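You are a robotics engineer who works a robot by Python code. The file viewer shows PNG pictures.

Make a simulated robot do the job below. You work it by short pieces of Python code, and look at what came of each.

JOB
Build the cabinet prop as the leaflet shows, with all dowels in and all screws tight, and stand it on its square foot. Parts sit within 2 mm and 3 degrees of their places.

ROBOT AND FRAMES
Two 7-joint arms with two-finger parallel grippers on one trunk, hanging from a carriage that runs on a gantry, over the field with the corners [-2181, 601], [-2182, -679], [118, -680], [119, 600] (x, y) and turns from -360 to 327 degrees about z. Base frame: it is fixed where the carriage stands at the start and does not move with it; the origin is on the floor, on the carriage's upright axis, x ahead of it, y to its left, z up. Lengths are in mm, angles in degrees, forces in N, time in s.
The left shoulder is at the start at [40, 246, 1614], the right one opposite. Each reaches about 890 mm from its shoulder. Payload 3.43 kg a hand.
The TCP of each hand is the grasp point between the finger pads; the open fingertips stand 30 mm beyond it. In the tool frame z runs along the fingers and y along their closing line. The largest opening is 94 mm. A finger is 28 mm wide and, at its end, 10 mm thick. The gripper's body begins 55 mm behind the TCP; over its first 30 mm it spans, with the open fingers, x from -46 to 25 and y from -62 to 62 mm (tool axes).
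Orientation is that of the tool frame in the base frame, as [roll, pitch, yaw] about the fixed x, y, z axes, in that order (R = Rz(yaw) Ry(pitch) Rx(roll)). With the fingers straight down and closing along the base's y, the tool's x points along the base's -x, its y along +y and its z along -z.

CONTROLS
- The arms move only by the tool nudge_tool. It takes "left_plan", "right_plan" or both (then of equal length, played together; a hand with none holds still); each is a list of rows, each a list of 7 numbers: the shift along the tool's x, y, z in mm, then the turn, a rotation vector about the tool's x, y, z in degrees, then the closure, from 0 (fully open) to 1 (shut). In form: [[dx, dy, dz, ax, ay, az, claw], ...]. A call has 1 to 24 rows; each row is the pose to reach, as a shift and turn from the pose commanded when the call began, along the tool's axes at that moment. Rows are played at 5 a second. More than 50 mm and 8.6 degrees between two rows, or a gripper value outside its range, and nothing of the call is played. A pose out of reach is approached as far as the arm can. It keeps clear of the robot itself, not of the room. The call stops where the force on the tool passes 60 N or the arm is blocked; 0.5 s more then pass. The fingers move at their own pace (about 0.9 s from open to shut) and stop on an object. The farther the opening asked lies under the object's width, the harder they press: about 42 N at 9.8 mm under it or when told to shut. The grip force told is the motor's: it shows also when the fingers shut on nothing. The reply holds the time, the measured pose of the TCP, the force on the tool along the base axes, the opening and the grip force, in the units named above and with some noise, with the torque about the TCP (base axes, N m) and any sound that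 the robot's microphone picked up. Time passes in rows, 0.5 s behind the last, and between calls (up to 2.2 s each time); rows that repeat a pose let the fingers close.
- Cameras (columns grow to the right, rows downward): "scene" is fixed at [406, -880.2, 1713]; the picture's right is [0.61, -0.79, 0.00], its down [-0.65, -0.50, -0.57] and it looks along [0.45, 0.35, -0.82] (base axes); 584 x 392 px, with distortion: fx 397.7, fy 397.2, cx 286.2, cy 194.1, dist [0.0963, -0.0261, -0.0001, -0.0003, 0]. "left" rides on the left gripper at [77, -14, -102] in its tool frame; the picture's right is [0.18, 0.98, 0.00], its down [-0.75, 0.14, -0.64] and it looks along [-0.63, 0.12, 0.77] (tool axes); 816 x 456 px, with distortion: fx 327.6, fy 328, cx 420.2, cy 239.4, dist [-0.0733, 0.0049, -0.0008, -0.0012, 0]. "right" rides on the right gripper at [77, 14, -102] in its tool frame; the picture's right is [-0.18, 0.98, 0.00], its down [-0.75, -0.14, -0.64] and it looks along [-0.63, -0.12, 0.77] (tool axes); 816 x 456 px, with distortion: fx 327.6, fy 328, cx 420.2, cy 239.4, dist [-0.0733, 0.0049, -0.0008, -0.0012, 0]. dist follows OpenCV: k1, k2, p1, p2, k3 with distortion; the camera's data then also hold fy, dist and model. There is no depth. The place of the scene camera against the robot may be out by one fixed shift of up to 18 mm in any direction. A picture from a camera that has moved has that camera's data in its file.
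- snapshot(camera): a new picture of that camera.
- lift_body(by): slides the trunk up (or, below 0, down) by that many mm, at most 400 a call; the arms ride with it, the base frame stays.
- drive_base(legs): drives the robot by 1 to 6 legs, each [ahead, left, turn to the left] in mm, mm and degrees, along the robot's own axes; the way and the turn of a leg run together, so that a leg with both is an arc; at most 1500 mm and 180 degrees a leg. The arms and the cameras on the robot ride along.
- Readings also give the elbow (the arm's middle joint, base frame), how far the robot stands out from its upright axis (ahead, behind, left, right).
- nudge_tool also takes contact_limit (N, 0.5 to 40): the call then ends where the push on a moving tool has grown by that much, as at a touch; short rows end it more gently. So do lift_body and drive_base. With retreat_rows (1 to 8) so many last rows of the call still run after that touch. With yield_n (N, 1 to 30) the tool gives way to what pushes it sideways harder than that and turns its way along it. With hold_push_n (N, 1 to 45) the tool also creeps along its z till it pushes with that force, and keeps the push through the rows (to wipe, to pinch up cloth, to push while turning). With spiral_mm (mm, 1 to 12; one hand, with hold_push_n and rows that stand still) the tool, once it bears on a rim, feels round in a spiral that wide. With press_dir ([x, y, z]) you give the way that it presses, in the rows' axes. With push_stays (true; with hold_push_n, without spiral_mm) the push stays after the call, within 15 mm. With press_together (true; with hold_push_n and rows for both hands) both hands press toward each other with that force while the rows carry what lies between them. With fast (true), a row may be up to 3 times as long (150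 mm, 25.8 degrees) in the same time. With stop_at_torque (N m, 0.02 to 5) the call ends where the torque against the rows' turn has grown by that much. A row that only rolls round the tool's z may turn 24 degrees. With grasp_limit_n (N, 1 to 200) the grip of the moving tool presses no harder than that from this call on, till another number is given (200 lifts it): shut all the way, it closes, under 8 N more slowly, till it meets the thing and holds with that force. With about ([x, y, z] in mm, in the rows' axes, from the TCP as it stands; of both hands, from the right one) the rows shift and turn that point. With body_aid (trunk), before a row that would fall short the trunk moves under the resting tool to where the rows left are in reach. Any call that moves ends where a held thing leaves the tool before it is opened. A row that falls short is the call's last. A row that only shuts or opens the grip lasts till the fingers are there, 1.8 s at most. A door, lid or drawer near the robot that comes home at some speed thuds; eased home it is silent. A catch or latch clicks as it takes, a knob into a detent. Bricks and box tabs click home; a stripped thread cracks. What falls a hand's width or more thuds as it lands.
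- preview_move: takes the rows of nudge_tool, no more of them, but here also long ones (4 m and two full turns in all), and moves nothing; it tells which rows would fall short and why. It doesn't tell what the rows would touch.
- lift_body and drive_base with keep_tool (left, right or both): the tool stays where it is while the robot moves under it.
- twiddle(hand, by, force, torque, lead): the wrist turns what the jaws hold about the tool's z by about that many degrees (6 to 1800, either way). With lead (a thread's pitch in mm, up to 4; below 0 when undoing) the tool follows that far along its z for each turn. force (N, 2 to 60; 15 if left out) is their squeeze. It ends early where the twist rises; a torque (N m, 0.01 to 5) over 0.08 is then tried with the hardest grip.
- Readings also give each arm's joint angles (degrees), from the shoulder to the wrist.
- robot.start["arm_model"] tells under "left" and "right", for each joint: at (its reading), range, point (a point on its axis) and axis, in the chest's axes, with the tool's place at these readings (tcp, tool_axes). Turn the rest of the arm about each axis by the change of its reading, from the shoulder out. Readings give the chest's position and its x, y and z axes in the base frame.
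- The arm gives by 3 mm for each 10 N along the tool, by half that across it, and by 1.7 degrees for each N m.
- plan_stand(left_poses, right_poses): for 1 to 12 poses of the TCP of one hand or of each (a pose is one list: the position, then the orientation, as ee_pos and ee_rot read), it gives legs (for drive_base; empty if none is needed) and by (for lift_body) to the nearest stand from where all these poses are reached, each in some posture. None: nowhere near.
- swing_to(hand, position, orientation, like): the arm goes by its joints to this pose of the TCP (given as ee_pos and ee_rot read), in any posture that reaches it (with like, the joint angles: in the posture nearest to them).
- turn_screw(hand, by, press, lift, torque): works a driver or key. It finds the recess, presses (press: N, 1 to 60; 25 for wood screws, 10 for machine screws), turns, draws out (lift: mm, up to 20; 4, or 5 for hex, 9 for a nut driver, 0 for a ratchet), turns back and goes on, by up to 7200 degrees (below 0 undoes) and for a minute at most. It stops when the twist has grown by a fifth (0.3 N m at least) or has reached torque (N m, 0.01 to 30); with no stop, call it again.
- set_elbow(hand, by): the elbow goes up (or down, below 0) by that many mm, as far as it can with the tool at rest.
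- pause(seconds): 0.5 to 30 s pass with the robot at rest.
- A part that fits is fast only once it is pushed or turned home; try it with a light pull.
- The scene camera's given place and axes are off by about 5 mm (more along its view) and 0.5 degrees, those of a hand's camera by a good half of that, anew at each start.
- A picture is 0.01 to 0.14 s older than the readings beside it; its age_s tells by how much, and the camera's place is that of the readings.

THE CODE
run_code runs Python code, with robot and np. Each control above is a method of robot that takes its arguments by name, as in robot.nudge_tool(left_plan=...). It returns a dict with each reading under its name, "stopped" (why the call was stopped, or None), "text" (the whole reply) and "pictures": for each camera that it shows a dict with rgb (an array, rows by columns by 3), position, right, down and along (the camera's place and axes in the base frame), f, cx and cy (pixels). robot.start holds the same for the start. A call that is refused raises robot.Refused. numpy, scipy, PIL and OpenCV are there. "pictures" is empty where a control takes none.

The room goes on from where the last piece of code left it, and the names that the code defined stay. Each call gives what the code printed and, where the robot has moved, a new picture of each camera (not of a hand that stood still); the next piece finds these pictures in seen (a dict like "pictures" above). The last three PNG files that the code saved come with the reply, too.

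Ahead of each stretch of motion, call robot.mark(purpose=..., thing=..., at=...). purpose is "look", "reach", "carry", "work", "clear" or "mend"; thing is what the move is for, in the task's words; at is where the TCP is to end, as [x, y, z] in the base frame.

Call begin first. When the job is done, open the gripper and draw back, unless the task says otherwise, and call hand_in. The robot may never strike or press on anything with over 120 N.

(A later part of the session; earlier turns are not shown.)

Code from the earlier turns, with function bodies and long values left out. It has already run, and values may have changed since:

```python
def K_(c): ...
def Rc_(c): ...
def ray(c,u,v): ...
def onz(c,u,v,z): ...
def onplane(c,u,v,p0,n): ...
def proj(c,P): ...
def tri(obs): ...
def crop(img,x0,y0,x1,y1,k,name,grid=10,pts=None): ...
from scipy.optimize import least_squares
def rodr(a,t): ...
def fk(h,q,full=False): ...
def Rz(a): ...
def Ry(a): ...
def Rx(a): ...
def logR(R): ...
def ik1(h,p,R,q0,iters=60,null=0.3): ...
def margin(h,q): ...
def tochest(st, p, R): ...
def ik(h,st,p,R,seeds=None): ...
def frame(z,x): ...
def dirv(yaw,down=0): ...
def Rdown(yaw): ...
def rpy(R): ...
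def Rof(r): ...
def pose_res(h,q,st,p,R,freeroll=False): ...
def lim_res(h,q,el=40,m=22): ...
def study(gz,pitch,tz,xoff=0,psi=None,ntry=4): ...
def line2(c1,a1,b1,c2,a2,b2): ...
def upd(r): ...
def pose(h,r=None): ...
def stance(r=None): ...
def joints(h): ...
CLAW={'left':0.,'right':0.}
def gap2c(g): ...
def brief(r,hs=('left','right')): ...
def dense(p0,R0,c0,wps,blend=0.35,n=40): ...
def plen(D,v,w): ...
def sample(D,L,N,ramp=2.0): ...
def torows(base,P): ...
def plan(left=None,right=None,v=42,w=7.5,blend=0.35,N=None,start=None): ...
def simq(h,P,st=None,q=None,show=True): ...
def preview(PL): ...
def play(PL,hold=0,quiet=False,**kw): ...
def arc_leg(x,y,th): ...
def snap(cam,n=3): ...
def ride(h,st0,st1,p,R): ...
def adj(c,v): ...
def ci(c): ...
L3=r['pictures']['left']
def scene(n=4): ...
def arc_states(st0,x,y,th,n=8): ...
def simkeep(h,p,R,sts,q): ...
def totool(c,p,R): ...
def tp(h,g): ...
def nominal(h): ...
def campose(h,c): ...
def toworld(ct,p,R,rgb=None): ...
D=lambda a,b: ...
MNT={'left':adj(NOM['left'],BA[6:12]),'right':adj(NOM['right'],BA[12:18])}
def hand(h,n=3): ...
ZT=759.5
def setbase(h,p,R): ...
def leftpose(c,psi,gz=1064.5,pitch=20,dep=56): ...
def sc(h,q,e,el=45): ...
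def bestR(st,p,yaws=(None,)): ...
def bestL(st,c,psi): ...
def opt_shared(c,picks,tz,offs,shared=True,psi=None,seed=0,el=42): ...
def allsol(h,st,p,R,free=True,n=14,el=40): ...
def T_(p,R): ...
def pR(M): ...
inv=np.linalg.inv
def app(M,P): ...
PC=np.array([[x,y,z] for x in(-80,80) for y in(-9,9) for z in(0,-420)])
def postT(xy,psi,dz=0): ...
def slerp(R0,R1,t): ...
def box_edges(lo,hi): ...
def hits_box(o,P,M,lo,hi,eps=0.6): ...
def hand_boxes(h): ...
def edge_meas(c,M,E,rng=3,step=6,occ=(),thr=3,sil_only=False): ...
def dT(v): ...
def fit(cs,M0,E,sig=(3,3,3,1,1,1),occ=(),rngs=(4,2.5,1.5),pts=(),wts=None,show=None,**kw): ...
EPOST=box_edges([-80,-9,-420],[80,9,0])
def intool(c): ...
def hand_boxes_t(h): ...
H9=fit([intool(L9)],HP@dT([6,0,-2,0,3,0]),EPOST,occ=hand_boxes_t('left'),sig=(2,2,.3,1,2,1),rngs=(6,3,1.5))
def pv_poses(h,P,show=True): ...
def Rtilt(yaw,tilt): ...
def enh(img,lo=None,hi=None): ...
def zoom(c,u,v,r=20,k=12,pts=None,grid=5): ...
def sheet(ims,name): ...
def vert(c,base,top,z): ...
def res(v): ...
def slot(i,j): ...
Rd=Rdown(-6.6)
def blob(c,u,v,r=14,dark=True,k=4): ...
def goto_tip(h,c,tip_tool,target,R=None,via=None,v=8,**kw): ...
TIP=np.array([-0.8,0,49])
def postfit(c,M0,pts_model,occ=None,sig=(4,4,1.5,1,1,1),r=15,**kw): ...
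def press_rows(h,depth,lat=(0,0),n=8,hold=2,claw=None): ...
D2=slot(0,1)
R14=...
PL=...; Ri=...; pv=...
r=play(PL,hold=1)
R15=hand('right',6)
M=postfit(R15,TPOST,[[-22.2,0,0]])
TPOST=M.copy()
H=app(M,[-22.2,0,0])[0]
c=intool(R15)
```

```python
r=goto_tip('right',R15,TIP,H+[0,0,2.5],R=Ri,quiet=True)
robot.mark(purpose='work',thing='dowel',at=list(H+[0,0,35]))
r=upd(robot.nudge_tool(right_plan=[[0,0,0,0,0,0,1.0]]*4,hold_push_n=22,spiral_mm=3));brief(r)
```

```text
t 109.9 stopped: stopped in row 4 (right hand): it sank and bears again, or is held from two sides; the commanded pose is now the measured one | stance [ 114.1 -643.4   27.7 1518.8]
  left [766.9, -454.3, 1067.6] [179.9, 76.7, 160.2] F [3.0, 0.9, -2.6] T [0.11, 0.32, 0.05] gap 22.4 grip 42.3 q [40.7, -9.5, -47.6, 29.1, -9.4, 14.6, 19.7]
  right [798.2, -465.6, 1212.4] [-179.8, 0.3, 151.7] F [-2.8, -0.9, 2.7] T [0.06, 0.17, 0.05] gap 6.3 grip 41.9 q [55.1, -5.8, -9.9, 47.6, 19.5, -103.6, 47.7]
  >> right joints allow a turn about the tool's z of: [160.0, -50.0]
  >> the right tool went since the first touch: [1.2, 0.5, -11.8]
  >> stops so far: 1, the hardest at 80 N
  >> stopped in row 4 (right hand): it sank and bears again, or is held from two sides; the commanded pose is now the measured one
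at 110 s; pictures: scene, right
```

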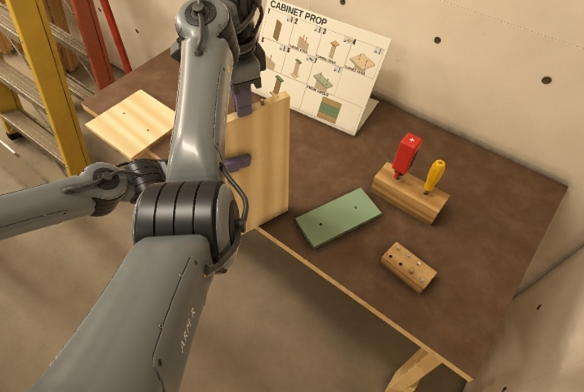

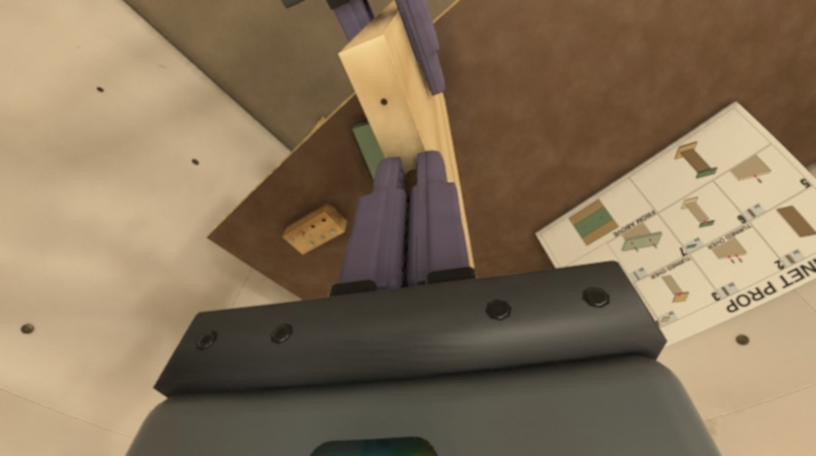

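```python
robot.mark(purpose='work',thing='dowel',at=[799,-460,1222])
c16=gap2c(17)
p,R=pose('right');CLAW['right']=c16
r=play({'right':[(p,R,c16)]+plan(right=[(p+[0,0,24],R)],v=8)['right']},hold=1)
R16=hand('right',6)
M=fit([R16],TPOST,EPOST,occ=hand_boxes('left')+hand_boxes('right'),sig=(4,4,1,1,1,1),rngs=(8,4,2));print(M[:3,3],rpy(M[:3,:3]))
pp=proj(R16,app(M,[[-22.2,0,0],[-22.2,0,10],[-22.2,0,14],[-22.2,0,18],[-58,0,0]]));print(pp)
sheet([zoom(R16,*pp[1],20,16,pts=pp)],'a.png')
```

```text
t 111.6 stopped: None | stance [ 113.9 -643.5   27.7 1519.1]
  right [798.1, -465.7, 1236.9] [-179.9, 0.2, 151.7] F [-0.2, 0.1, -0.7] T [-0.02, 0.0, 0.01] gap 17.5 grip 0.0 q [56.2, -5.5, -10.5, 49.4, 19.7, -106.6, 47.7]
  >> right joints allow a turn about the tool's z of: [170.0, -50.0]
  >> stops so far: 1, the hardest at 80 N
fit d [-0.8   0.26  0.45 -0.1  -0.25  0.03] sd [0.09 0.18 0.67 0.07 0.1  0.12] [(59, 0.07)]
[ 817.53 -472.39 1181.91] [  0.04  -0.32 -19.74]
[[413.18 152.49]
 [412.8  161.42]
 [412.64 165.24]
 [412.47 169.22]
 [386.41  83.39]]
at 112 s; pictures: scene, right, a.png
```

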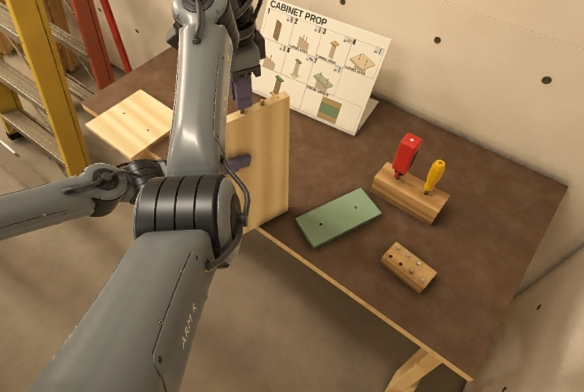

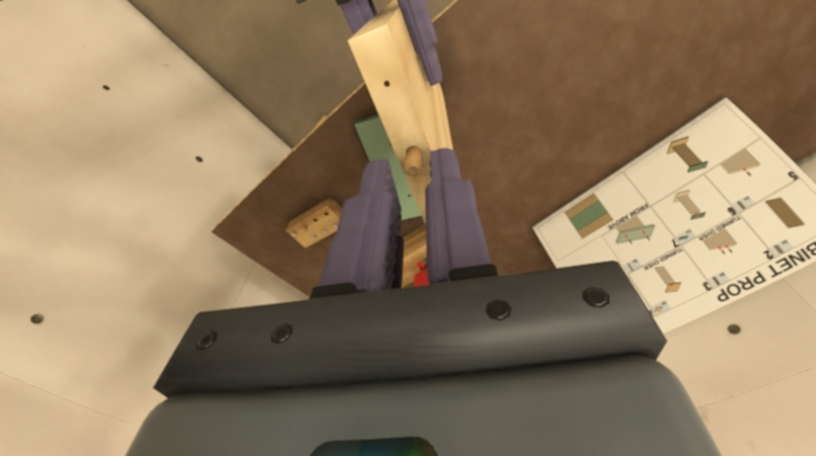

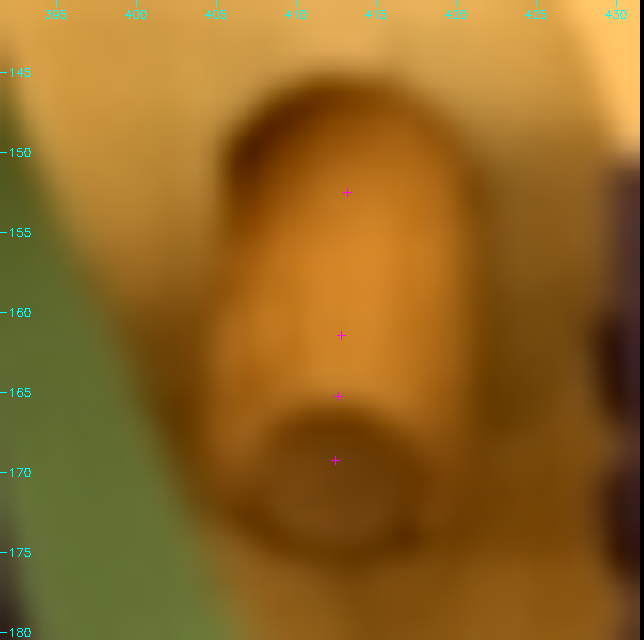

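```python
TPOST=M.copy();top=app(M,[-22.2,0,19])[0]
setbase('right',R16['tp'],R16['tR'])
p=top+[0,0,3]-Ri@np.array([0,-6.5,30.5])
r=play(plan(right=[(p,Ri,gap2c(6))],v=4),quiet=True)
r=upd(robot.nudge_tool(right_plan=press_rows('right',0,-dirv(32)[:2]*5,n=6,hold=8),hold_push_n=45));brief(r)
```

```text
t 116.6 stopped: None | stance [ 115.7 -641.9   27.7 1519.8]
  left [768.2, -452.5, 1065.8] [-179.2, 76.9, 160.8] F [-6.5, -0.7, 0.5] T [0.0, 0.25, 0.03] gap 22.4 grip 42.1 q [40.3, -9.1, -47.6, 29.6, -9.6, 14.6, 19.8]
  right [802.5, -456.6, 1220.1] [179.4, 1.0, 151.8] F [2.1, 1.7, 41.4] T [-0.24, 0.12, -0.02] gap 6.4 grip 0.1 q [55.9, -6.4, -10.1, 47.0, 19.7, -102.9, 47.9]
  >> right joints allow a turn about the tool's z of: [160.0, -80.0]
  >> stops so far: 1, the hardest at 80 N
at 117 s; pictures: scene, right
```

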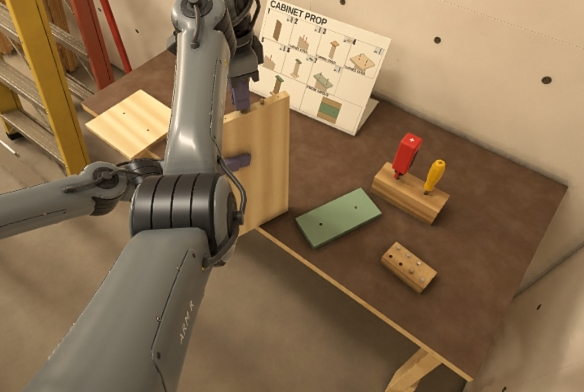

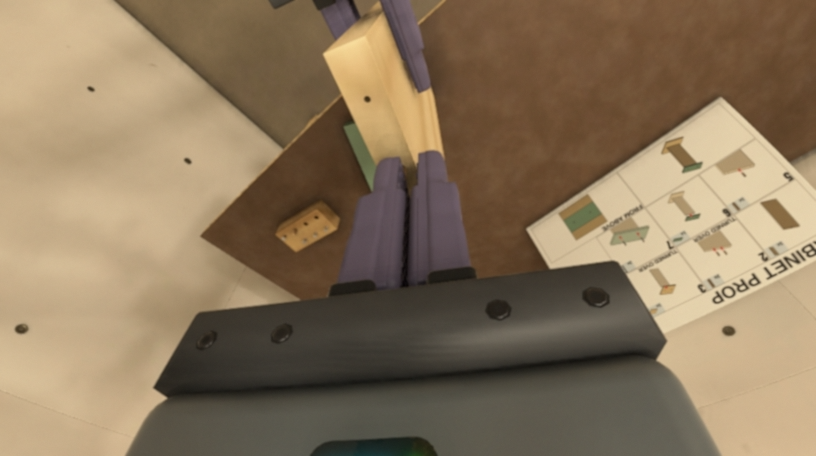

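```python
S=scene()
EFOOT=box_edges([-110,-110,0],[110,110,18])
# foot frame: origin mid underside, x along the hole line
TFOOT=fit([S],T_([850,82,ZT],Rz(-91)),EFOOT,sig=(8,8,.3,.1,.1,3),rngs=(5,3,1.5));print(TFOOT[:3,3],rpy(TFOOT[:3,:3]))
L3c=toworld(MNT['left'],*campose('left',L3),L3['rgb']);print(onz(L3c,110,142,ZT+18),onz(L3c,647,186,ZT+18))
GF=np.array([741+23,82,768.7]);RF=frame(dirv(-1),dirv(-91))
for st in [(114,0,20,1214),(114,60,20,1214),(114,120,12,1214),(114,60,28,1214),(114,0,28,1214)]:
    print(st,[ik1('right',*tochest(st,p,RF),[25,0,0,50,-30,10,-95],null=0.1)[0].round() for p in(GF,GF-[100,0,0])])
Rp=frame(dirv(70),dirv(-20));st=stance()
for p in ([787,-557,1192],[787,-557,1240],[700,-700,1240]): print(ik1('right',*tochest(st,np.array(p,float),Rp),[40,0,0,70,-30,10,-95],null=0.1))
```

```text
fit d [-1.98 -2.31  0.04  0.03  0.07  0.15] sd [0.62 0.49 0.3  0.1  0.09 0.33] [(47, 0.25)]
[847.72  84.02 759.54] [  0.03   0.07 -90.85]
[957.54 -29.47 777.5 ] [960.85 189.36 777.5 ]
(114, 0, 20, 1214) [array([ 14., -16., -11.,  55.,  38.,  21., -90.]), array([ -0., -14., -25.,  71.,  48.,  19., -89.])]
(114, 60, 20, 1214) [array([  7., -14.,  -5.,  68.,  29.,  19., -95.]), array([ -8., -11., -18.,  81.,  39.,  18., -93.])]
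(114, 120, 12, 1214) [array([  6., -12.,  -7.,  68.,  22.,  17., -95.]), array([-10., -11., -15.,  84.,  27.,  17., -96.])]
(114, 60, 28, 1214) [array([  2., -11.,  -0.,  75.,  30.,  17., -93.]), array([-12., -10., -13.,  87.,  41.,  17., -91.])]
(114, 0, 28, 1214) [array([  9., -14.,  -4.,  65.,  37.,  20., -92.]), array([ -4., -12., -19.,  77.,  49.,  18., -89.])]
(array([ 15.71,  17.55,   7.15,  75.15, -52.83,   9.8 , -78.4 ]), np.float64(0.00011116154586582512))
(array([ 15.97,  17.29,   9.61,  82.76, -54.54,   4.54, -72.52]), np.float64(4.749245715255546e-05))
(array([ -8.76,  24.95,  24.95, 103.37, -58.42,  16.1 , -63.93]), np.float64(6.23702021999006e-05))
at 117 s; pictures: none, as the robot has not moved
```

```python
def seg_d(P,a,b):
    t=np.clip((P-a)@(b-a)/((b-a)@(b-a)),0,1);return np.linalg.norm(P-(a+t[:,None]*(b-a)),axis=1)
def box_pts(lo,hi,n=(5,2,9)): return np.array([[x,y,z] for x in np.linspace(lo[0],hi[0],n[0]) for y in np.linspace(lo[1],hi[1],n[1]) for z in np.linspace(lo[2],hi[2],n[2])])
HANDP=np.vstack([box_pts([-14,-30,-55],[14,30,30],(2,3,4)),box_pts([-46,-62,-130],[30,62,-55],(3,5,3)),box_pts([60,-30,-125],[95,30,-85],(2,3,2))])
POSTP=box_pts([-80,-9,-420],[80,9,10],(7,2,15))
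def arm_pts(h,q,st):
    p,R,pts,axs=fk(h,q,True);return pts@Rz(st[2]).T+[st[0],st[1],st[3]]
from scipy.spatial import cKDTree
def clearance(PL,Lhold=None,Rhold=None,st=None):
    st=st or stance();n=len(next(iter(PL.values())));q={h:joints(h) for h in('left','right')};out=[]
    for i in range(n):
        X={};A={}
        for h,hold in(('left',Lhold),('right',Rhold)):
            p,R=PL[h][i][:2] if h in PL else pose(h);q[h],e=ik1(h,*tochest(st,p,R),q[h],iters=10,null=0.05);A[h]=arm_pts(h,q[h],st)
            X[h]=app(T_(p,R),HANDP if hold is None else np.vstack([HANDP,hold]))
        d=cKDTree(X['left']).query(X['right'])[0].min()
        d2=min(min(seg_d(X[a],A[b][3],A[b][5]).min(),seg_d(X[a],A[b][5],A[b][6]).min())-50 for a,b in(('left','right'),('right','left')))
        out.append((round(d),round(d2)))
    print('clearance hand-hand, hand-arm',out)
pl,Rl=pose('left');HP=inv(T_(pl,Rl))@TPOST;print(inv(HP)[:3,3])
pr,Rr=pose('right');pc=pr+[0,0,-24]-np.r_[dirv(32)[:2]*5,0]  # commanded pose lies below the measured one
RF=frame(dirv(-1),dirv(-91))
PR=plan(right=[(pr+[0,0,42],Rr),([780,-560,1255],Rtilt(-22,25),gap2c(25)),([690,-600,1180],slerp(Rtilt(-15,60),RF,.5),gap2c(45)),([620,-562,1105],RF,gap2c(56))],start={'right':(pc,Rr)},v=36,N=23)
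Rc=rodr(dirv(70),np.radians(9))@Rl
PLf=plan(left=[(pl+[-3,0,28],Rl),([690,-420,1105],Rc),([545,-340,1105],Rc)],N=16)
PL={'left':[(pl,Rl,1.0)]*7+PLf['left'],'right':PR['right']}
clearance(PL,app(HP,POSTP));simq('right',PL['right']);simq('left',PL['left']);setbase('right',pc,Rr);pv=preview(PL)
print([round(app(T_(p,R)@HP,PC)[:,2].min()) for p,R,c in PLf['left']])
```

```text
[ -53.79    1.98 -115.82]
clearance hand-hand, hand-arm [(15, 99), (13, 126), (36, 151), (36, 152), (45, 150), (57, 146), (68, 138), (71, 123), (60, 105), (57, 96), (52, 89), (51, 77), (58, 69), (55, 68), (51, 72), (50, 78), (62, 84), (74, 91), (90, 100), (107, 112), (123, 122), (127, 130), (127, 133)]
right rows 23 err 12.3 min margins [97. 16.  5. 41. 64.  1. 87.] end q [  72.   13. -142.   94.    6. -114.   52.]
left rows 23 err 0.0 min margins [ 92.  14.  81.  27.  76.  99. 127.] end q [ 26.  43. -63.  99.  -4.  -8.  45.]
preview: right hand would fall short: row 19, 20, 21, 22, 23 (row 19: joint 6 at its end (1 is at the shoulder); short by 13.0 mm and 6.0 degrees; another posture of the arm reaches the last pose; with body_aid the robot looks for a place from which the rows are in reach)
[767, 781, 788, 787, 785, 785, 784, 784, 784, 784, 784, 784, 784, 784, 784, 784]
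at 117 s; pictures: scene
```

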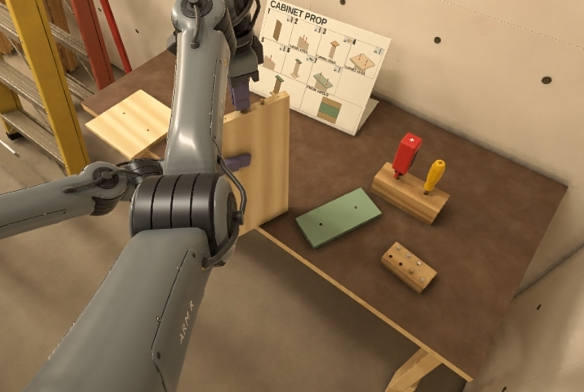

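```python
def jwp(h,q0,q1,ts,st=None):
    st=st or stance();out=[]
    for t in ts:
        p,R=fk(h,q0+(q1-q0)*t);Q=Rz(st[2]);out.append((Q@p+[st[0],st[1],st[3]],Q@R))
    return out
q0=joints('right');q1,e=ik1('right',*tochest(stance(),np.array([620,-562,1105.]),RF),[0,-10,-15,75,45,18,-90],null=0.1);print(q1.round())
J=jwp('right',q0,q1,[.2,.4,.6,.8]);print([j[0].round() for j in J])
PR=plan(right=[(pr+[0,0,42],Rr),([795,-540,1262],J[0][1],gap2c(20)),([760,-590,1235],J[1][1],gap2c(30)),([715,-600,1190],J[2][1],gap2c(40)),([665,-585,1145],J[3][1],gap2c(50)),([620,-562,1105],RF,gap2c(56))],start={'right':(pc,Rr)},v=36,w=8,N=24)
PL={'left':[(pl,Rl,1.0)]*8+PLf['left'],'right':PR['right']}
clearance(PL,app(HP,POSTP));simq('right',PL['right']);pv=preview(PL)
rows=np.array(torows((pc,Rr),PL['right']));print(max(np.degrees(np.linalg.norm(logR(a[1].T@b[1]))) for a,b in zip(PL['right'][:-1],PL['right'][1:])))
```

```text
[ -8.  -7. -32.  86.  61.  12. -89.]
[array([ 813., -456., 1139.]), array([ 802., -465., 1089.]), array([ 765., -486., 1070.]), array([ 703., -519., 1076.])]
clearance hand-hand, hand-arm [(15, 98), (11, 124), (37, 151), (40, 155), (42, 157), (46, 161), (54, 163), (62, 164), (66, 161), (72, 149), (83, 140), (90, 139), (89, 138), (90, 131), (84, 126), (80, 121), (81, 117), (88, 116), (100, 117), (109, 118), (119, 120), (128, 125), (128, 131), (127, 133)]
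right rows 24 err 12.3 min margins [86. 16.  5. 30. 64.  1. 94.] end q [  72.   13. -142.   94.    7. -114.   51.]
preview: right hand would fall short: row 23, 24 (row 23: joint 6 at its end (1 is at the shoulder); short by 5.0 mm and 3.0 degrees; another posture of the arm reaches the last pose; with body_aid the robot looks for a place from which the rows are in reach)
7.405531118862497
at 117 s; pictures: scene
```

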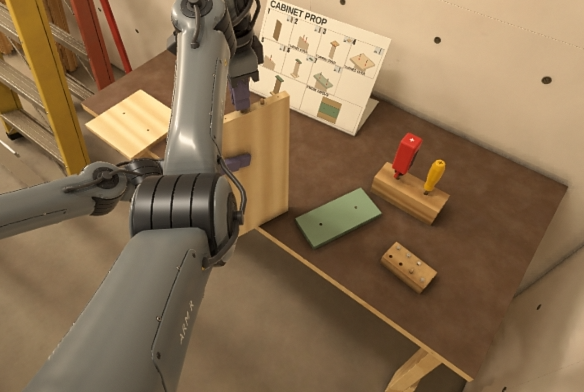

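```python
def jvia(h,q0,q1,vias,st=None):
    # vias: (fraction, position); wrist joints and j3 are interpolated, the other joints meet the position
    st=st or stance();Q=Rz(st[2]);o=np.array([st[0],st[1],st[3]]);out=[]
    for t,p in vias:
        q=q0+(q1-q0)*t
        def f(x):
            qq=q.copy();qq[:4]=x;return np.r_[Q@fk(h,qq)[0]+o-np.array(p),0.2*(x[2]-q[2]),0.02*(x-q[:4]),np.clip(-17-x[1],0,None)]
        q[:4]=least_squares(f,q[:4]).x;pp,R=fk(h,q);out.append((Q@pp+o,Q@R))
    return out
q1,e=ik1('right',*tochest(stance(),np.array([630,-585,1105.]),RF),[0,-10,-15,75,45,18,-90],null=0.1);print(q1.round())
J=jvia('right',q0,q1,[(.18,[797,-520,1258]),(.36,[775,-575,1235]),(.55,[735,-595,1195]),(.78,[680,-595,1150])])
PR=plan(right=[(pr+[0,0,42],Rr)]+[(*j,gap2c(g)) for j,g in zip(J,(18,28,38,48))]+[([630,-585,1105],RF,gap2c(56))],start={'right':(pc,Rr)},v=36,w=8,N=24)
PL={'left':[(pl,Rl,1.0)]*8+PLf['left'],'right':PR['right']}
clearance(PL,app(HP,POSTP));simq('right',PL['right']);pv=preview(PL)
def maxstep(PL): print({h:(round(max(np.linalg.norm(b[0]-a[0]) for a,b in zip(P[:-1],P[1:])),1),round(max(np.degrees(np.linalg.norm(logR(a[1].T@b[1]))) for a,b in zip(P[:-1],P[1:])),1),len(P)) for h,P in PL.items()})
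maxstep(PL)
```

```text
[ -9.  -4. -31.  89.  59.  11. -88.]
clearance hand-hand, hand-arm [(15, 99), (14, 127), (36, 151), (38, 152), (38, 149), (40, 147), (43, 147), (44, 147), (42, 138), (46, 128), (57, 133), (68, 133), (81, 128), (91, 124), (93, 122), (87, 120), (86, 121), (95, 123), (110, 127), (119, 131), (133, 137), (148, 145), (151, 150), (150, 152)]
right rows 24 err 0.0 min margins [58. 16. 77. 35. 11.  9. 85.] end q [ -8.  -3. -33.  89.  62.   9. -87.]
preview: every row is in reach
{'left': (np.float64(19.3), np.float64(2.1), 24), 'right': (np.float64(28.2), np.float64(8.1), 24)}
at 117 s; pictures: scene
```

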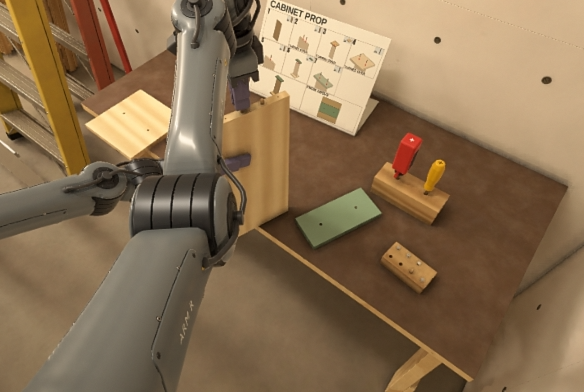

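```python
robot.mark(purpose='reach',thing='square foot',at=list(GF))
r=play(PL)
if not r['stopped']:
    S=scene();M=fit([S],T_(*pose('left'))@HP,EPOST,occ=hand_boxes('left'),sig=(9,9,9,2,2,2),rngs=(6,3,1.5));print(M[:3,3],rpy(M[:3,:3]),app(M,PC)[:,0].max())
```

```text
t 122.6 stopped: None | stance [ 113.9 -643.8   27.7 1518.9]
  left [542.1, -342.7, 1105.0] [-179.5, 67.8, 160.5] F [1.0, 0.1, -8.8] T [0.09, 0.28, -0.05] gap 22.4 grip 41.7 q [10.7, 31.9, -37.4, 98.8, -20.4, -11.1, 31.4]
  right [626.0, -588.4, 1105.9] [-91.2, -0.2, -90.8] F [0.5, -0.1, 1.0] T [0.02, -0.01, -0.03] gap 55.9 grip 0.2 q [0.8, 8.7, -51.4, 86.8, 79.4, -5.4, -79.5]
  >> left joints allow a turn about the tool's z of: [230.0, -170.0]
  >> right joints allow a turn about the tool's z of: [200.0, -90.0]
  >> stops so far: 1, the hardest at 80 N
fit d [ 7.88  1.55 -1.27 -0.07  0.82  0.04] sd [0.28 1.32 1.21 0.12 0.08 0.27] [(103, 0.23)]
[ 615.73 -369.75 1208.78] [  0.     9.6  -19.71] 693.0266340344875
at 123 s; pictures: scene, right, left
```

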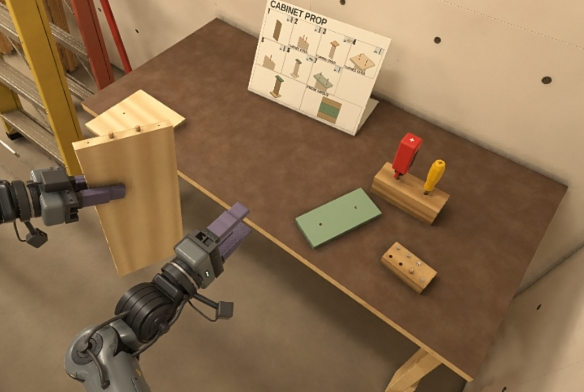

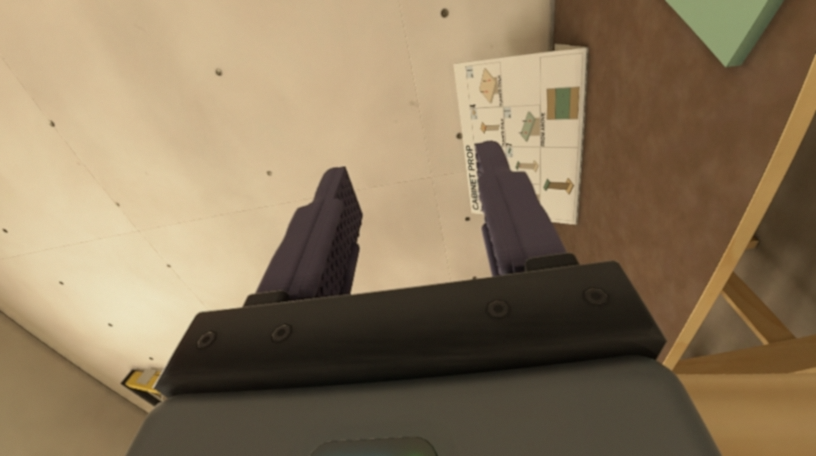

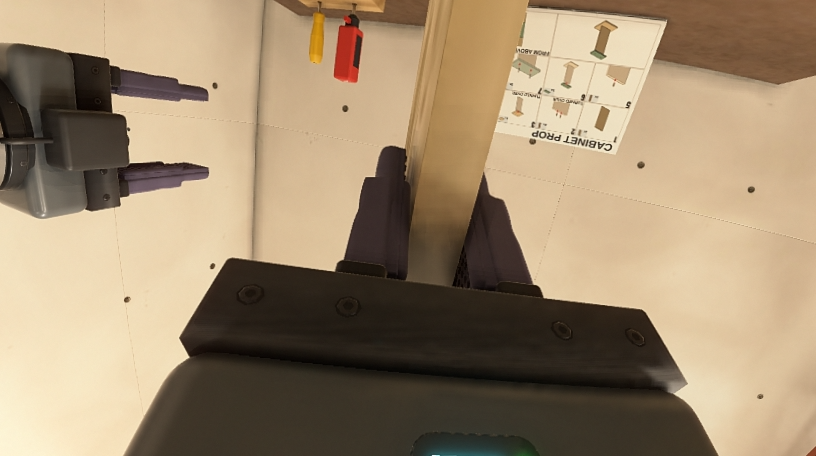

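```python
L10=hand('left',4);L10r=pose('right')
r=upd(robot.drive_base(legs=[arc_leg(113,26,27.7)]));brief(r)
r=upd(robot.lift_body(by=-305));brief(r)
R17=hand('right',4)
```

```text
t 126.6 stopped: None | stance [ 103.4   32.9   28.3 1519.3]
  left [531.1, 334.2, 1105.4] [-179.5, 67.7, 160.7] F [0.9, -0.7, -7.2] T [0.07, 0.27, -0.02] gap 22.4 grip 41.3 q [10.7, 31.9, -37.4, 98.8, -20.4, -11.1, 31.4]
  right [614.2, 87.6, 1105.5] [-91.1, 0.1, -90.6] F [-0.1, -0.1, -0.8] T [0.03, 0.01, -0.06] gap 55.9 grip 0.1 q [0.8, 8.7, -51.4, 86.8, 79.4, -5.4, -79.5]
  >> stops so far: 1, the hardest at 80 N
t 130.8 stopped: None | stance [ 104.3   32.4   28.3 1216.2]
  left [530.6, 333.8, 800.8] [-179.6, 67.8, 160.8] F [0.2, -0.6, -7.7] T [0.08, 0.29, -0.02] gap 22.4 grip 42.3 q [10.9, 32.1, -37.7, 98.8, -20.1, -11.0, 31.5]
  right [613.6, 88.9, 800.8] [-91.1, 0.1, -90.6] F [-0.1, -0.2, -0.4] T [0.01, 0.01, 0.02] gap 55.9 grip 0.1 q [0.9, 8.8, -51.5, 86.6, 79.5, -5.5, -79.4]
  >> stops so far: 1, the hardest at 80 N
at 131 s; pictures: scene, right, left
```

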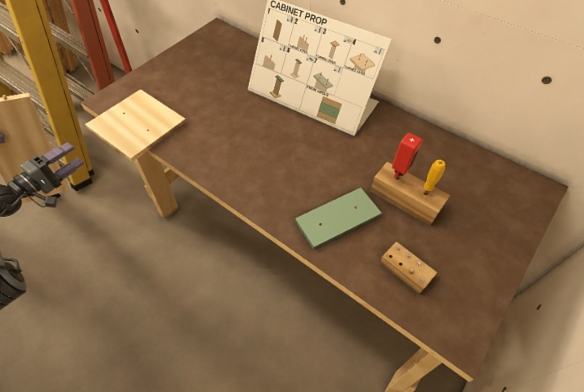

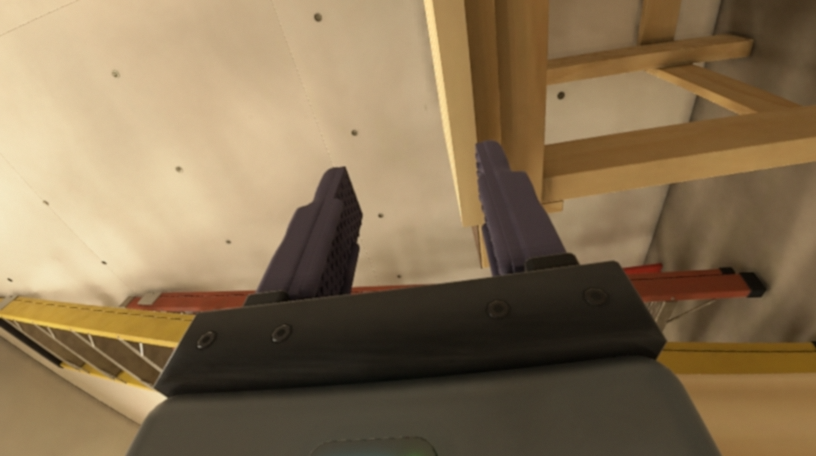

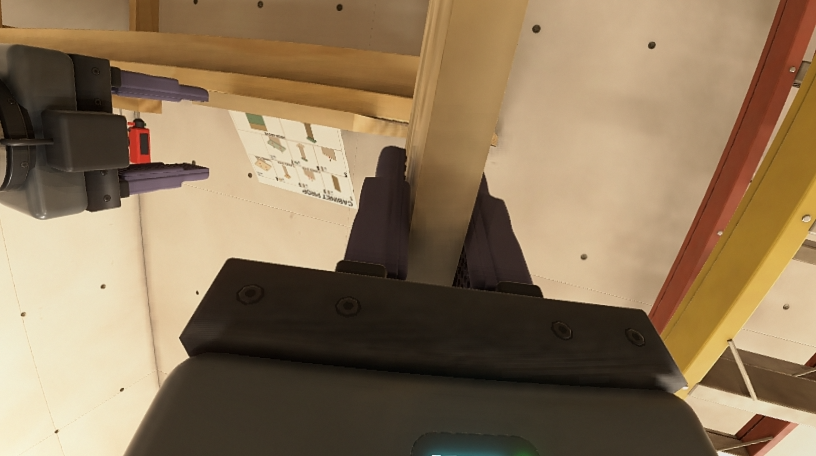

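```python
S=scene()
M1=fit([R17],TFOOT,EFOOT,sig=(3,3,2,.1,.1,1),occ=hand_boxes('right'),show='a.png');print(M1[:3,3],rpy(M1[:3,:3]))
M2=fit([S,R17],M1,EFOOT,sig=(3,3,2,.1,.1,1),occ=hand_boxes('right'));print(M2[:3,3],rpy(M2[:3,:3]))
```

```text
fit d [ 1.99  0.7   1.08  0.19 -0.03  0.44] sd [0.92 1.1  0.09 0.04 0.06 0.8 ] [(88, 0.08)]
[848.39  82.02 760.62] [  0.21   0.03 -90.41]
fit d [ 0.11 -0.34  0.07  0.02 -0.02 -0.45] sd [0.38 0.39 0.07 0.04 0.05 0.28] [(49, 0.21), (87, 0.06)]
[848.05  81.91 760.69] [  0.24   0.02 -90.86]
at 131 s; pictures: a.png
```

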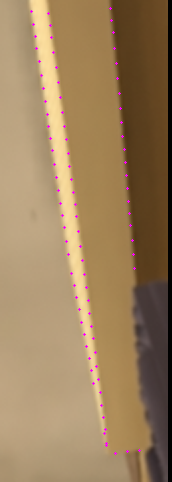

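```python
TFOOT=M2.copy();GF=app(TFOOT,[0,-110+24,9])[0];print(GF,app(TFOOT,[0,110-24,9])[0])
GF=min(app(TFOOT,[[0,-86,9],[0,86,9]]),key=lambda p:p[0]);RF=frame(dirv(-0.8),dirv(-90.8))
robot.mark(purpose='reach',thing='square foot',at=list(GF))
setbase('right',R17['tp'],R17['tR'])
PL=plan(right=[(GF-[85,0,0],RF),(GF,RF,gap2c(44))],v=24);pv=preview(PL)
if 'every row' in pv['text']:
    PL['right']+=[(GF,RF,1.0)];r=play(PL,hold=1)
```

```text
[762.03  83.2  769.33] [934.    80.61 770.04]
preview: every row is in reach
t 133.9 stopped: None | stance [ 102.2   32.8   28.3 1214. ]
  right [761.6, 83.8, 768.7] [-90.0, 0.1, -91.0] F [-3.3, -1.1, 4.8] T [-0.13, 0.14, -0.1] gap 22.1 grip 42.2 q [13.2, 4.6, -34.6, 62.0, 60.5, -0.4, -67.6]
  >> right joints allow a turn about the tool's z of: [120.0, -130.0]
  >> stops so far: 1, the hardest at 80 N
at 134 s; pictures: scene, right
```

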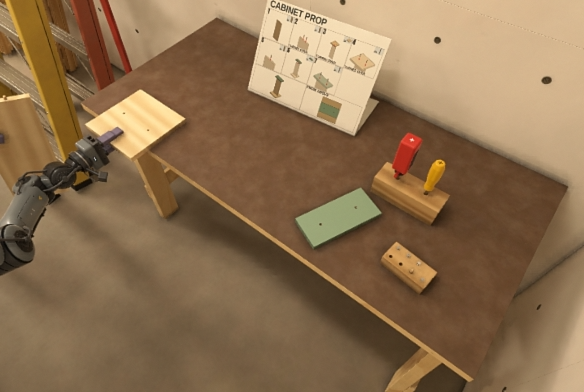

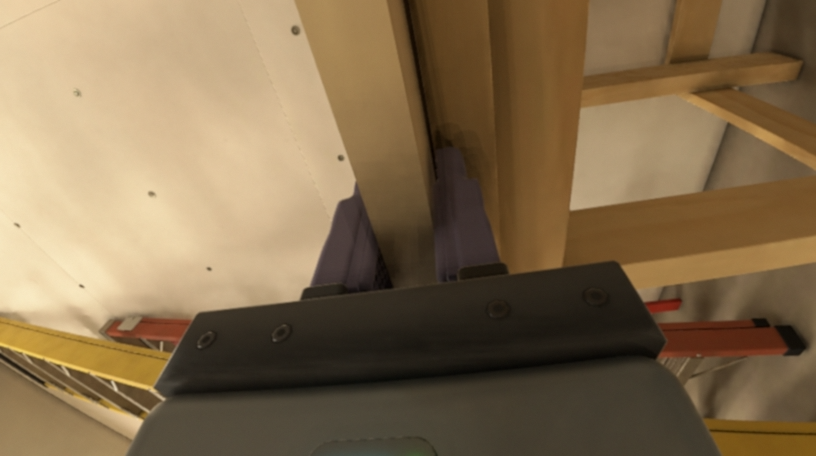

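```python
R18=hand('right',3);HF=inv(T_(R18['tp'],R18['tR']))@TFOOT;print(HF)
robot.mark(purpose='carry',thing='square foot',at=[787,-557,1192])
p,R=pose('right');r=play(plan(right=[(p+[-4,0,14],R),(p+[-20,0,50],R)],v=14))
if not r['stopped'] and r['right_finger_gap']>20:
    r=upd(robot.lift_body(by=303));brief(r)
    r=upd(robot.drive_base(legs=[arc_leg(112,-644,27.7)]));brief(r)
```

```text
[[ 1.   -0.    0.    0.92]
 [ 0.   -0.   -1.    8.78]
 [ 0.    1.   -0.   86.18]
 [ 0.    0.    0.    1.  ]]
t 135.6 stopped: None | stance [ 101.8   32.9   28.3 1214. ]
  right [741.1, 84.6, 817.4] [-90.8, -0.1, -90.9] F [-0.7, 0.6, -6.2] T [-0.01, 0.45, -0.01] gap 22.1 grip 42.0 q [9.2, 8.0, -36.4, 78.4, 62.7, -7.5, -76.9]
  >> right joints allow a turn about the tool's z of: [130.0, -110.0]
  >> stops so far: 1, the hardest at 80 N
t 139.9 stopped: None | stance [ 103.6   33.5   28.3 1518. ]
  left [530.8, 333.3, 1101.0] [-179.4, 67.7, 160.9] F [0.0, -0.3, -7.2] T [0.11, 0.3, -0.04] gap 22.4 grip 42.0 q [10.7, 31.9, -37.4, 98.7, -20.3, -11.1, 31.3]
  right [741.2, 84.1, 1119.1] [-90.3, -0.3, -90.9] F [0.5, -0.1, -5.1] T [0.01, 0.46, -0.02] gap 22.1 grip 42.1 q [9.6, 8.3, -37.1, 77.6, 63.3, -7.1, -76.2]
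  >> stops so far: 1, the hardest at 80 N
t 143.9 stopped: None | stance [ 110.6 -646.4   27.3 1517.1]
  left [541.9, -349.4, 1101.9] [-179.5, 67.8, 159.8] F [0.4, -0.2, -8.2] T [0.11, 0.27, 0.06] gap 22.4 grip 41.9 q [10.7, 31.9, -37.4, 98.8, -20.4, -11.1, 31.4]
  right [748.3, -604.7, 1120.7] [-90.2, -0.1, -91.7] F [-0.1, -0.8, -6.3] T [-0.01, 0.47, 0.01] gap 22.1 grip 41.7 q [9.6, 8.3, -37.1, 77.7, 63.3, -7.2, -76.2]
  >> stops so far: 1, the hardest at 80 N
at 144 s; pictures: scene, right, left
```

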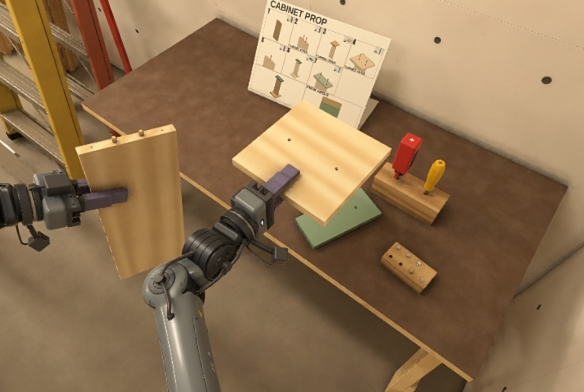

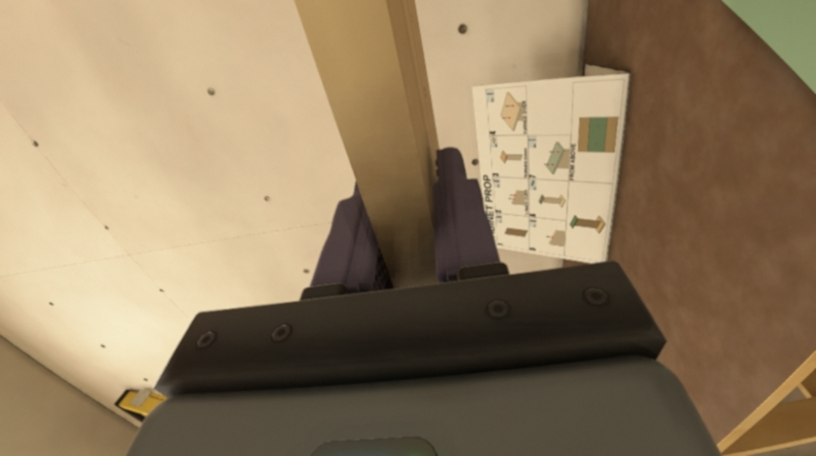

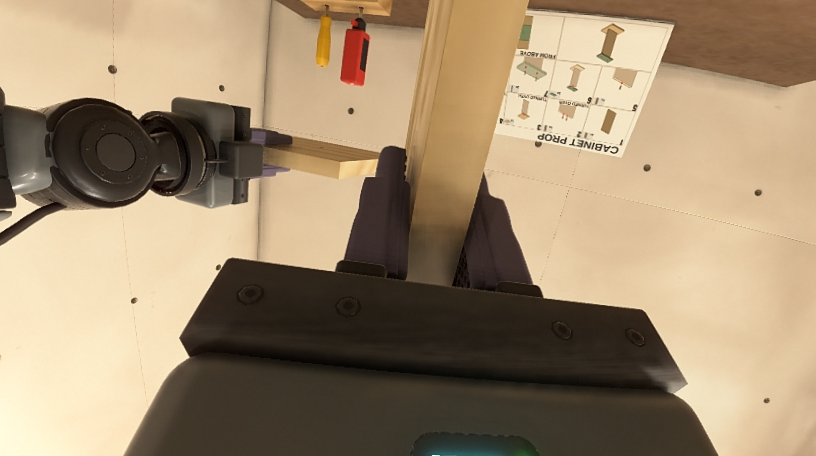

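```python
S=scene();L11=hand('left',4);R19=hand('right',4)
Hl=fit([intool(L11)],HP,EPOST,occ=hand_boxes_t('left'),sig=(2,2,.3,1,2,1),rngs=(8,4,1.5));print(inv(Hl)[:3,3],rpy((inv(HP)@Hl)[:3,:3]))
Mp=fit([S],T_(L11['tp'],L11['tR'])@HP@dT([7,1,-1,0,.8,0]),EPOST,occ=hand_boxes('left'),sig=(9,9,9,2,2,2),rngs=(4,3,1.5));print('scene',rpy((inv(T_(L11['tp'],L11['tR'])@HP)@Mp)[:3,:3]))
Hr=fit([intool(R19)],HF,EFOOT,occ=hand_boxes_t('right'),sig=(1,2,2,1,1,1),rngs=(8,4,1.5),show='a.png');print(inv(Hr)[:3,3],rpy((inv(HF)@Hr)[:3,:3]))
Mf=fit([S],T_(R19['tp'],R19['tR'])@HF,EFOOT,occ=hand_boxes('right'),sig=(9,9,9,2,2,2),rngs=(6,3,1.5));X=inv(T_(R19['tp'],R19['tR'])@HF)@Mf;print('scene',X[:3,3],rpy(X[:3,:3]))
pp=proj(L11,app(T_(R19['tp'],R19['tR'])@HF,[[22.2,0,0],[-22.2,0,0],[58,0,0],[-58,0,0]]));print(pp)
sheet([zoom(L11,335,152,50,8,pts=pp,grid=10)],'b.png')
```

```text
fit d [-3.32  1.5   0.   -0.42  1.7   0.61] sd [1.29 0.34 0.3  0.11 0.45 0.04] [(65, 0.18)]
[ -47.01    1.86 -117.25] [-0.41  1.7   0.61]
fit d [ 0.14 -3.26  1.16  0.04  0.57  0.04] sd [0.28 1.19 1.11 0.12 0.06 0.26] [(97, 0.13)]
scene [0.04 1.37 0.04]
fit d [ 0.   -0.06 -0.33 -0.35 -0.02  0.32] sd [1.   0.39 0.07 0.03 0.1  0.43] [(74, 0.04)]
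[ -1.49 -86.14   8.83] [-0.35 -0.02  0.32]
fit d [-0.25  4.97 -3.98 -0.87  0.33  0.31] sd [0.54 0.84 1.17 0.19 0.23 0.12] [(85, 0.06)]
scene [-0.25  4.97 -3.98] [-0.87  0.33  0.31]
[[293.28 142.46]
 [320.43 147.71]
 [272.39 138.48]
 [343.35 152.2 ]]
at 144 s; pictures: a.png, b.png
```

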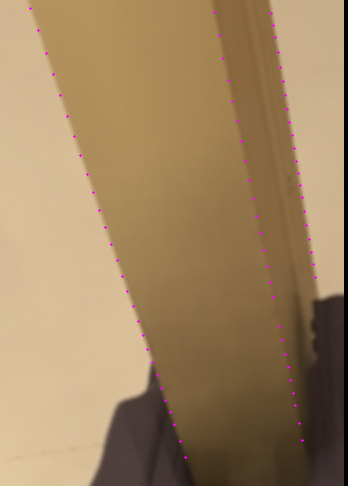

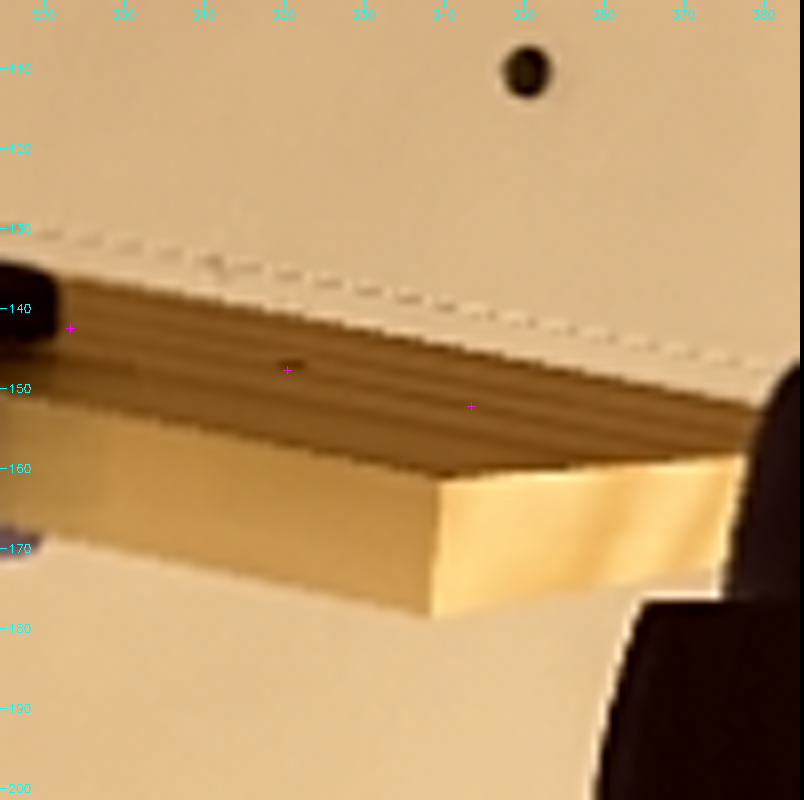

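```python
HF=HF@dT([0,0,-.33,-.35,0,0])
def rot_about(H,pt,v): return H@T_(pt,np.eye(3))@dT([0,0,0,*v])@T_(-np.array(pt,float),np.eye(3))
HPn=HP.copy();g=inv(HP)[:3,3];HPn=rot_about(HP,g+[-7,0,0],[0,1.3,0]);HPn[1,3]=H9[1,3];print(inv(HPn)[:3,3])
Hl=fit([intool(L11)],H9@inv(H9)@rot_about(H9,inv(H9)[:3,3],[0,-2.5,0]),EPOST,occ=hand_boxes_t('left'),sig=(2,2,.3,1,2,1),rngs=(4,3,1.5));print(inv(Hl)[:3,3],rpy((inv(HP)@Hl)[:3,:3]))
SITE=np.array([819,-473.]);PSI=-20
pS,RS=pR(postT(SITE,PSI,7)@inv(HPn));print(pS,rpy(RS))
def footT(Tp,dz): return Tp@T_([0,0,dz],np.eye(3))
pH,RH=pR(footT(postT(SITE,PSI,1.5),62)@inv(HF));print(pH,dirv(70),RH[:,2])
pr,Rr=pose('right');pl,Rl=pose('left')
PR=plan(right=[([760,-615,1275],slerp(Rr,RH,.35)),(pH+[0,0,20],slerp(Rr,RH,.85)),(pH,RH)],N=19)
PLf=plan(left=[([700,-430,1092],slerp(Rl,RS,.8)),(pS+[0,0,8],RS),(pS,RS)],N=15)
PL={'left':[(pl,Rl,1.0)]*4+PLf['left'],'right':PR['right']}
FOOTP=box_pts([-110,-110,0],[110,110,18],(9,9,2))
clearance(PL,app(HPn,POSTP),app(HF,FOOTP));maxstep(PL);simq('right',PL['right']);simq('left',PL['left']);pv=preview(PL)
print([round(app(T_(p,R)@HPn,PC)[:,2].min()) for p,R,c in PLf['left']])
```

```text
[ -53.81   -0.48 -115.65]
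fit d [ 2.15 -3.36 -0.    1.28  2.42  0.06] sd [1.51 0.41 0.3  0.15 0.53 0.06] [(67, 0.28)]
[ -52.36    0.64 -119.27] [ 0.98 -3.59 -0.16]
[ 768.28 -455.05 1070.85] [-178.96   77.88  160.77]
[ 788.57 -553.66 1251.83] [ 0.34  0.94 -0.  ] [0.34 0.94 0.  ]
clearance hand-hand, hand-arm [(103, 155), (101, 162), (100, 172), (99, 181), (100, 189), (96, 197), (87, 202), (77, 205), (66, 204), (58, 200), (55, 195), (51, 190), (49, 180), (48, 166), (48, 151), (49, 136), (45, 121), (44, 111), (47, 113)]
{'left': (np.float64(19.7), np.float64(0.9), 19), 'right': (np.float64(24.1), np.float64(4.3), 19)}
right rows 19 err 0.0 min margins [ 70.  31. 113.  33.  24.  92.  92.] end q [ 24.  45. -33.  88. -13.  18. -43.]
left rows 19 err 0.0 min margins [ 77.  15.  92.  27.  64.  98. 141.] end q [ 43.  -8. -55.  29.  -5.  17.  28.]
preview: every row is in reach
[779, 779, 779, 780, 780, 780, 781, 781, 782, 782, 781, 778, 776, 772, 766]
at 144 s; pictures: scene
```

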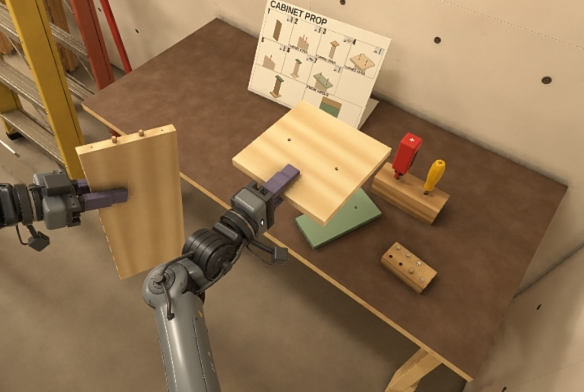

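```python
robot.mark(purpose='carry',thing='square foot',at=[789,-554,1192])
r=play(PL,hold=1)
S=scene();R20=hand('right',6);L12=hand('left',3)
TP0=T_(L12['tp'],L12['tR'])@HPn;TF0=T_(R20['tp'],R20['tR'])@HF
OCC=hand_boxes('left')+hand_boxes('right')+[(TF0,[-111,-111,-1],[111,111,19])]
Mp=fit([R20],TP0,EPOST,occ=OCC,sig=(4,4,3,1,1,1),rngs=(7,4,1.5),show='a.png');print(Mp[:3,3],rpy(Mp[:3,:3]),TP0[:3,3],rpy(TP0[:3,:3]))
```

```text
t 149.1 stopped: None | stance [ 110.4 -646.6   27.3 1517.1]
  left [766.0, -455.5, 1069.6] [-178.3, 77.7, 161.6] F [-0.6, 0.1, -7.6] T [0.12, 0.39, 0.01] gap 22.4 grip 41.7 q [41.2, -9.5, -45.3, 28.4, -10.7, 15.6, 18.3]
  right [788.8, -553.5, 1251.0] [-89.9, 0.0, -20.0] F [-0.3, 0.3, -6.3] T [-0.44, 0.13, -0.03] gap 22.1 grip 42.0 q [25.6, 46.1, -36.0, 87.3, -10.4, 18.2, -41.1]
  >> left joints allow a turn about the tool's z of: [270.0, -200.0]
  >> right joints allow a turn about the tool's z of: [260.0, -150.0]
  >> stops so far: 1, the hardest at 80 N
fit d [ 2.76 -1.94 -2.32 -0.13  0.18  0.46] sd [1.97 2.55 0.72 0.24 0.21 0.74] [(84, 0.19)]
[ 819.62 -476.05 1182.95] [ -0.22   0.34 -19.32] [ 817.69 -473.28 1185.28] [ -0.09   0.15 -19.78]
at 149 s; pictures: scene, right, left, a.png
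```

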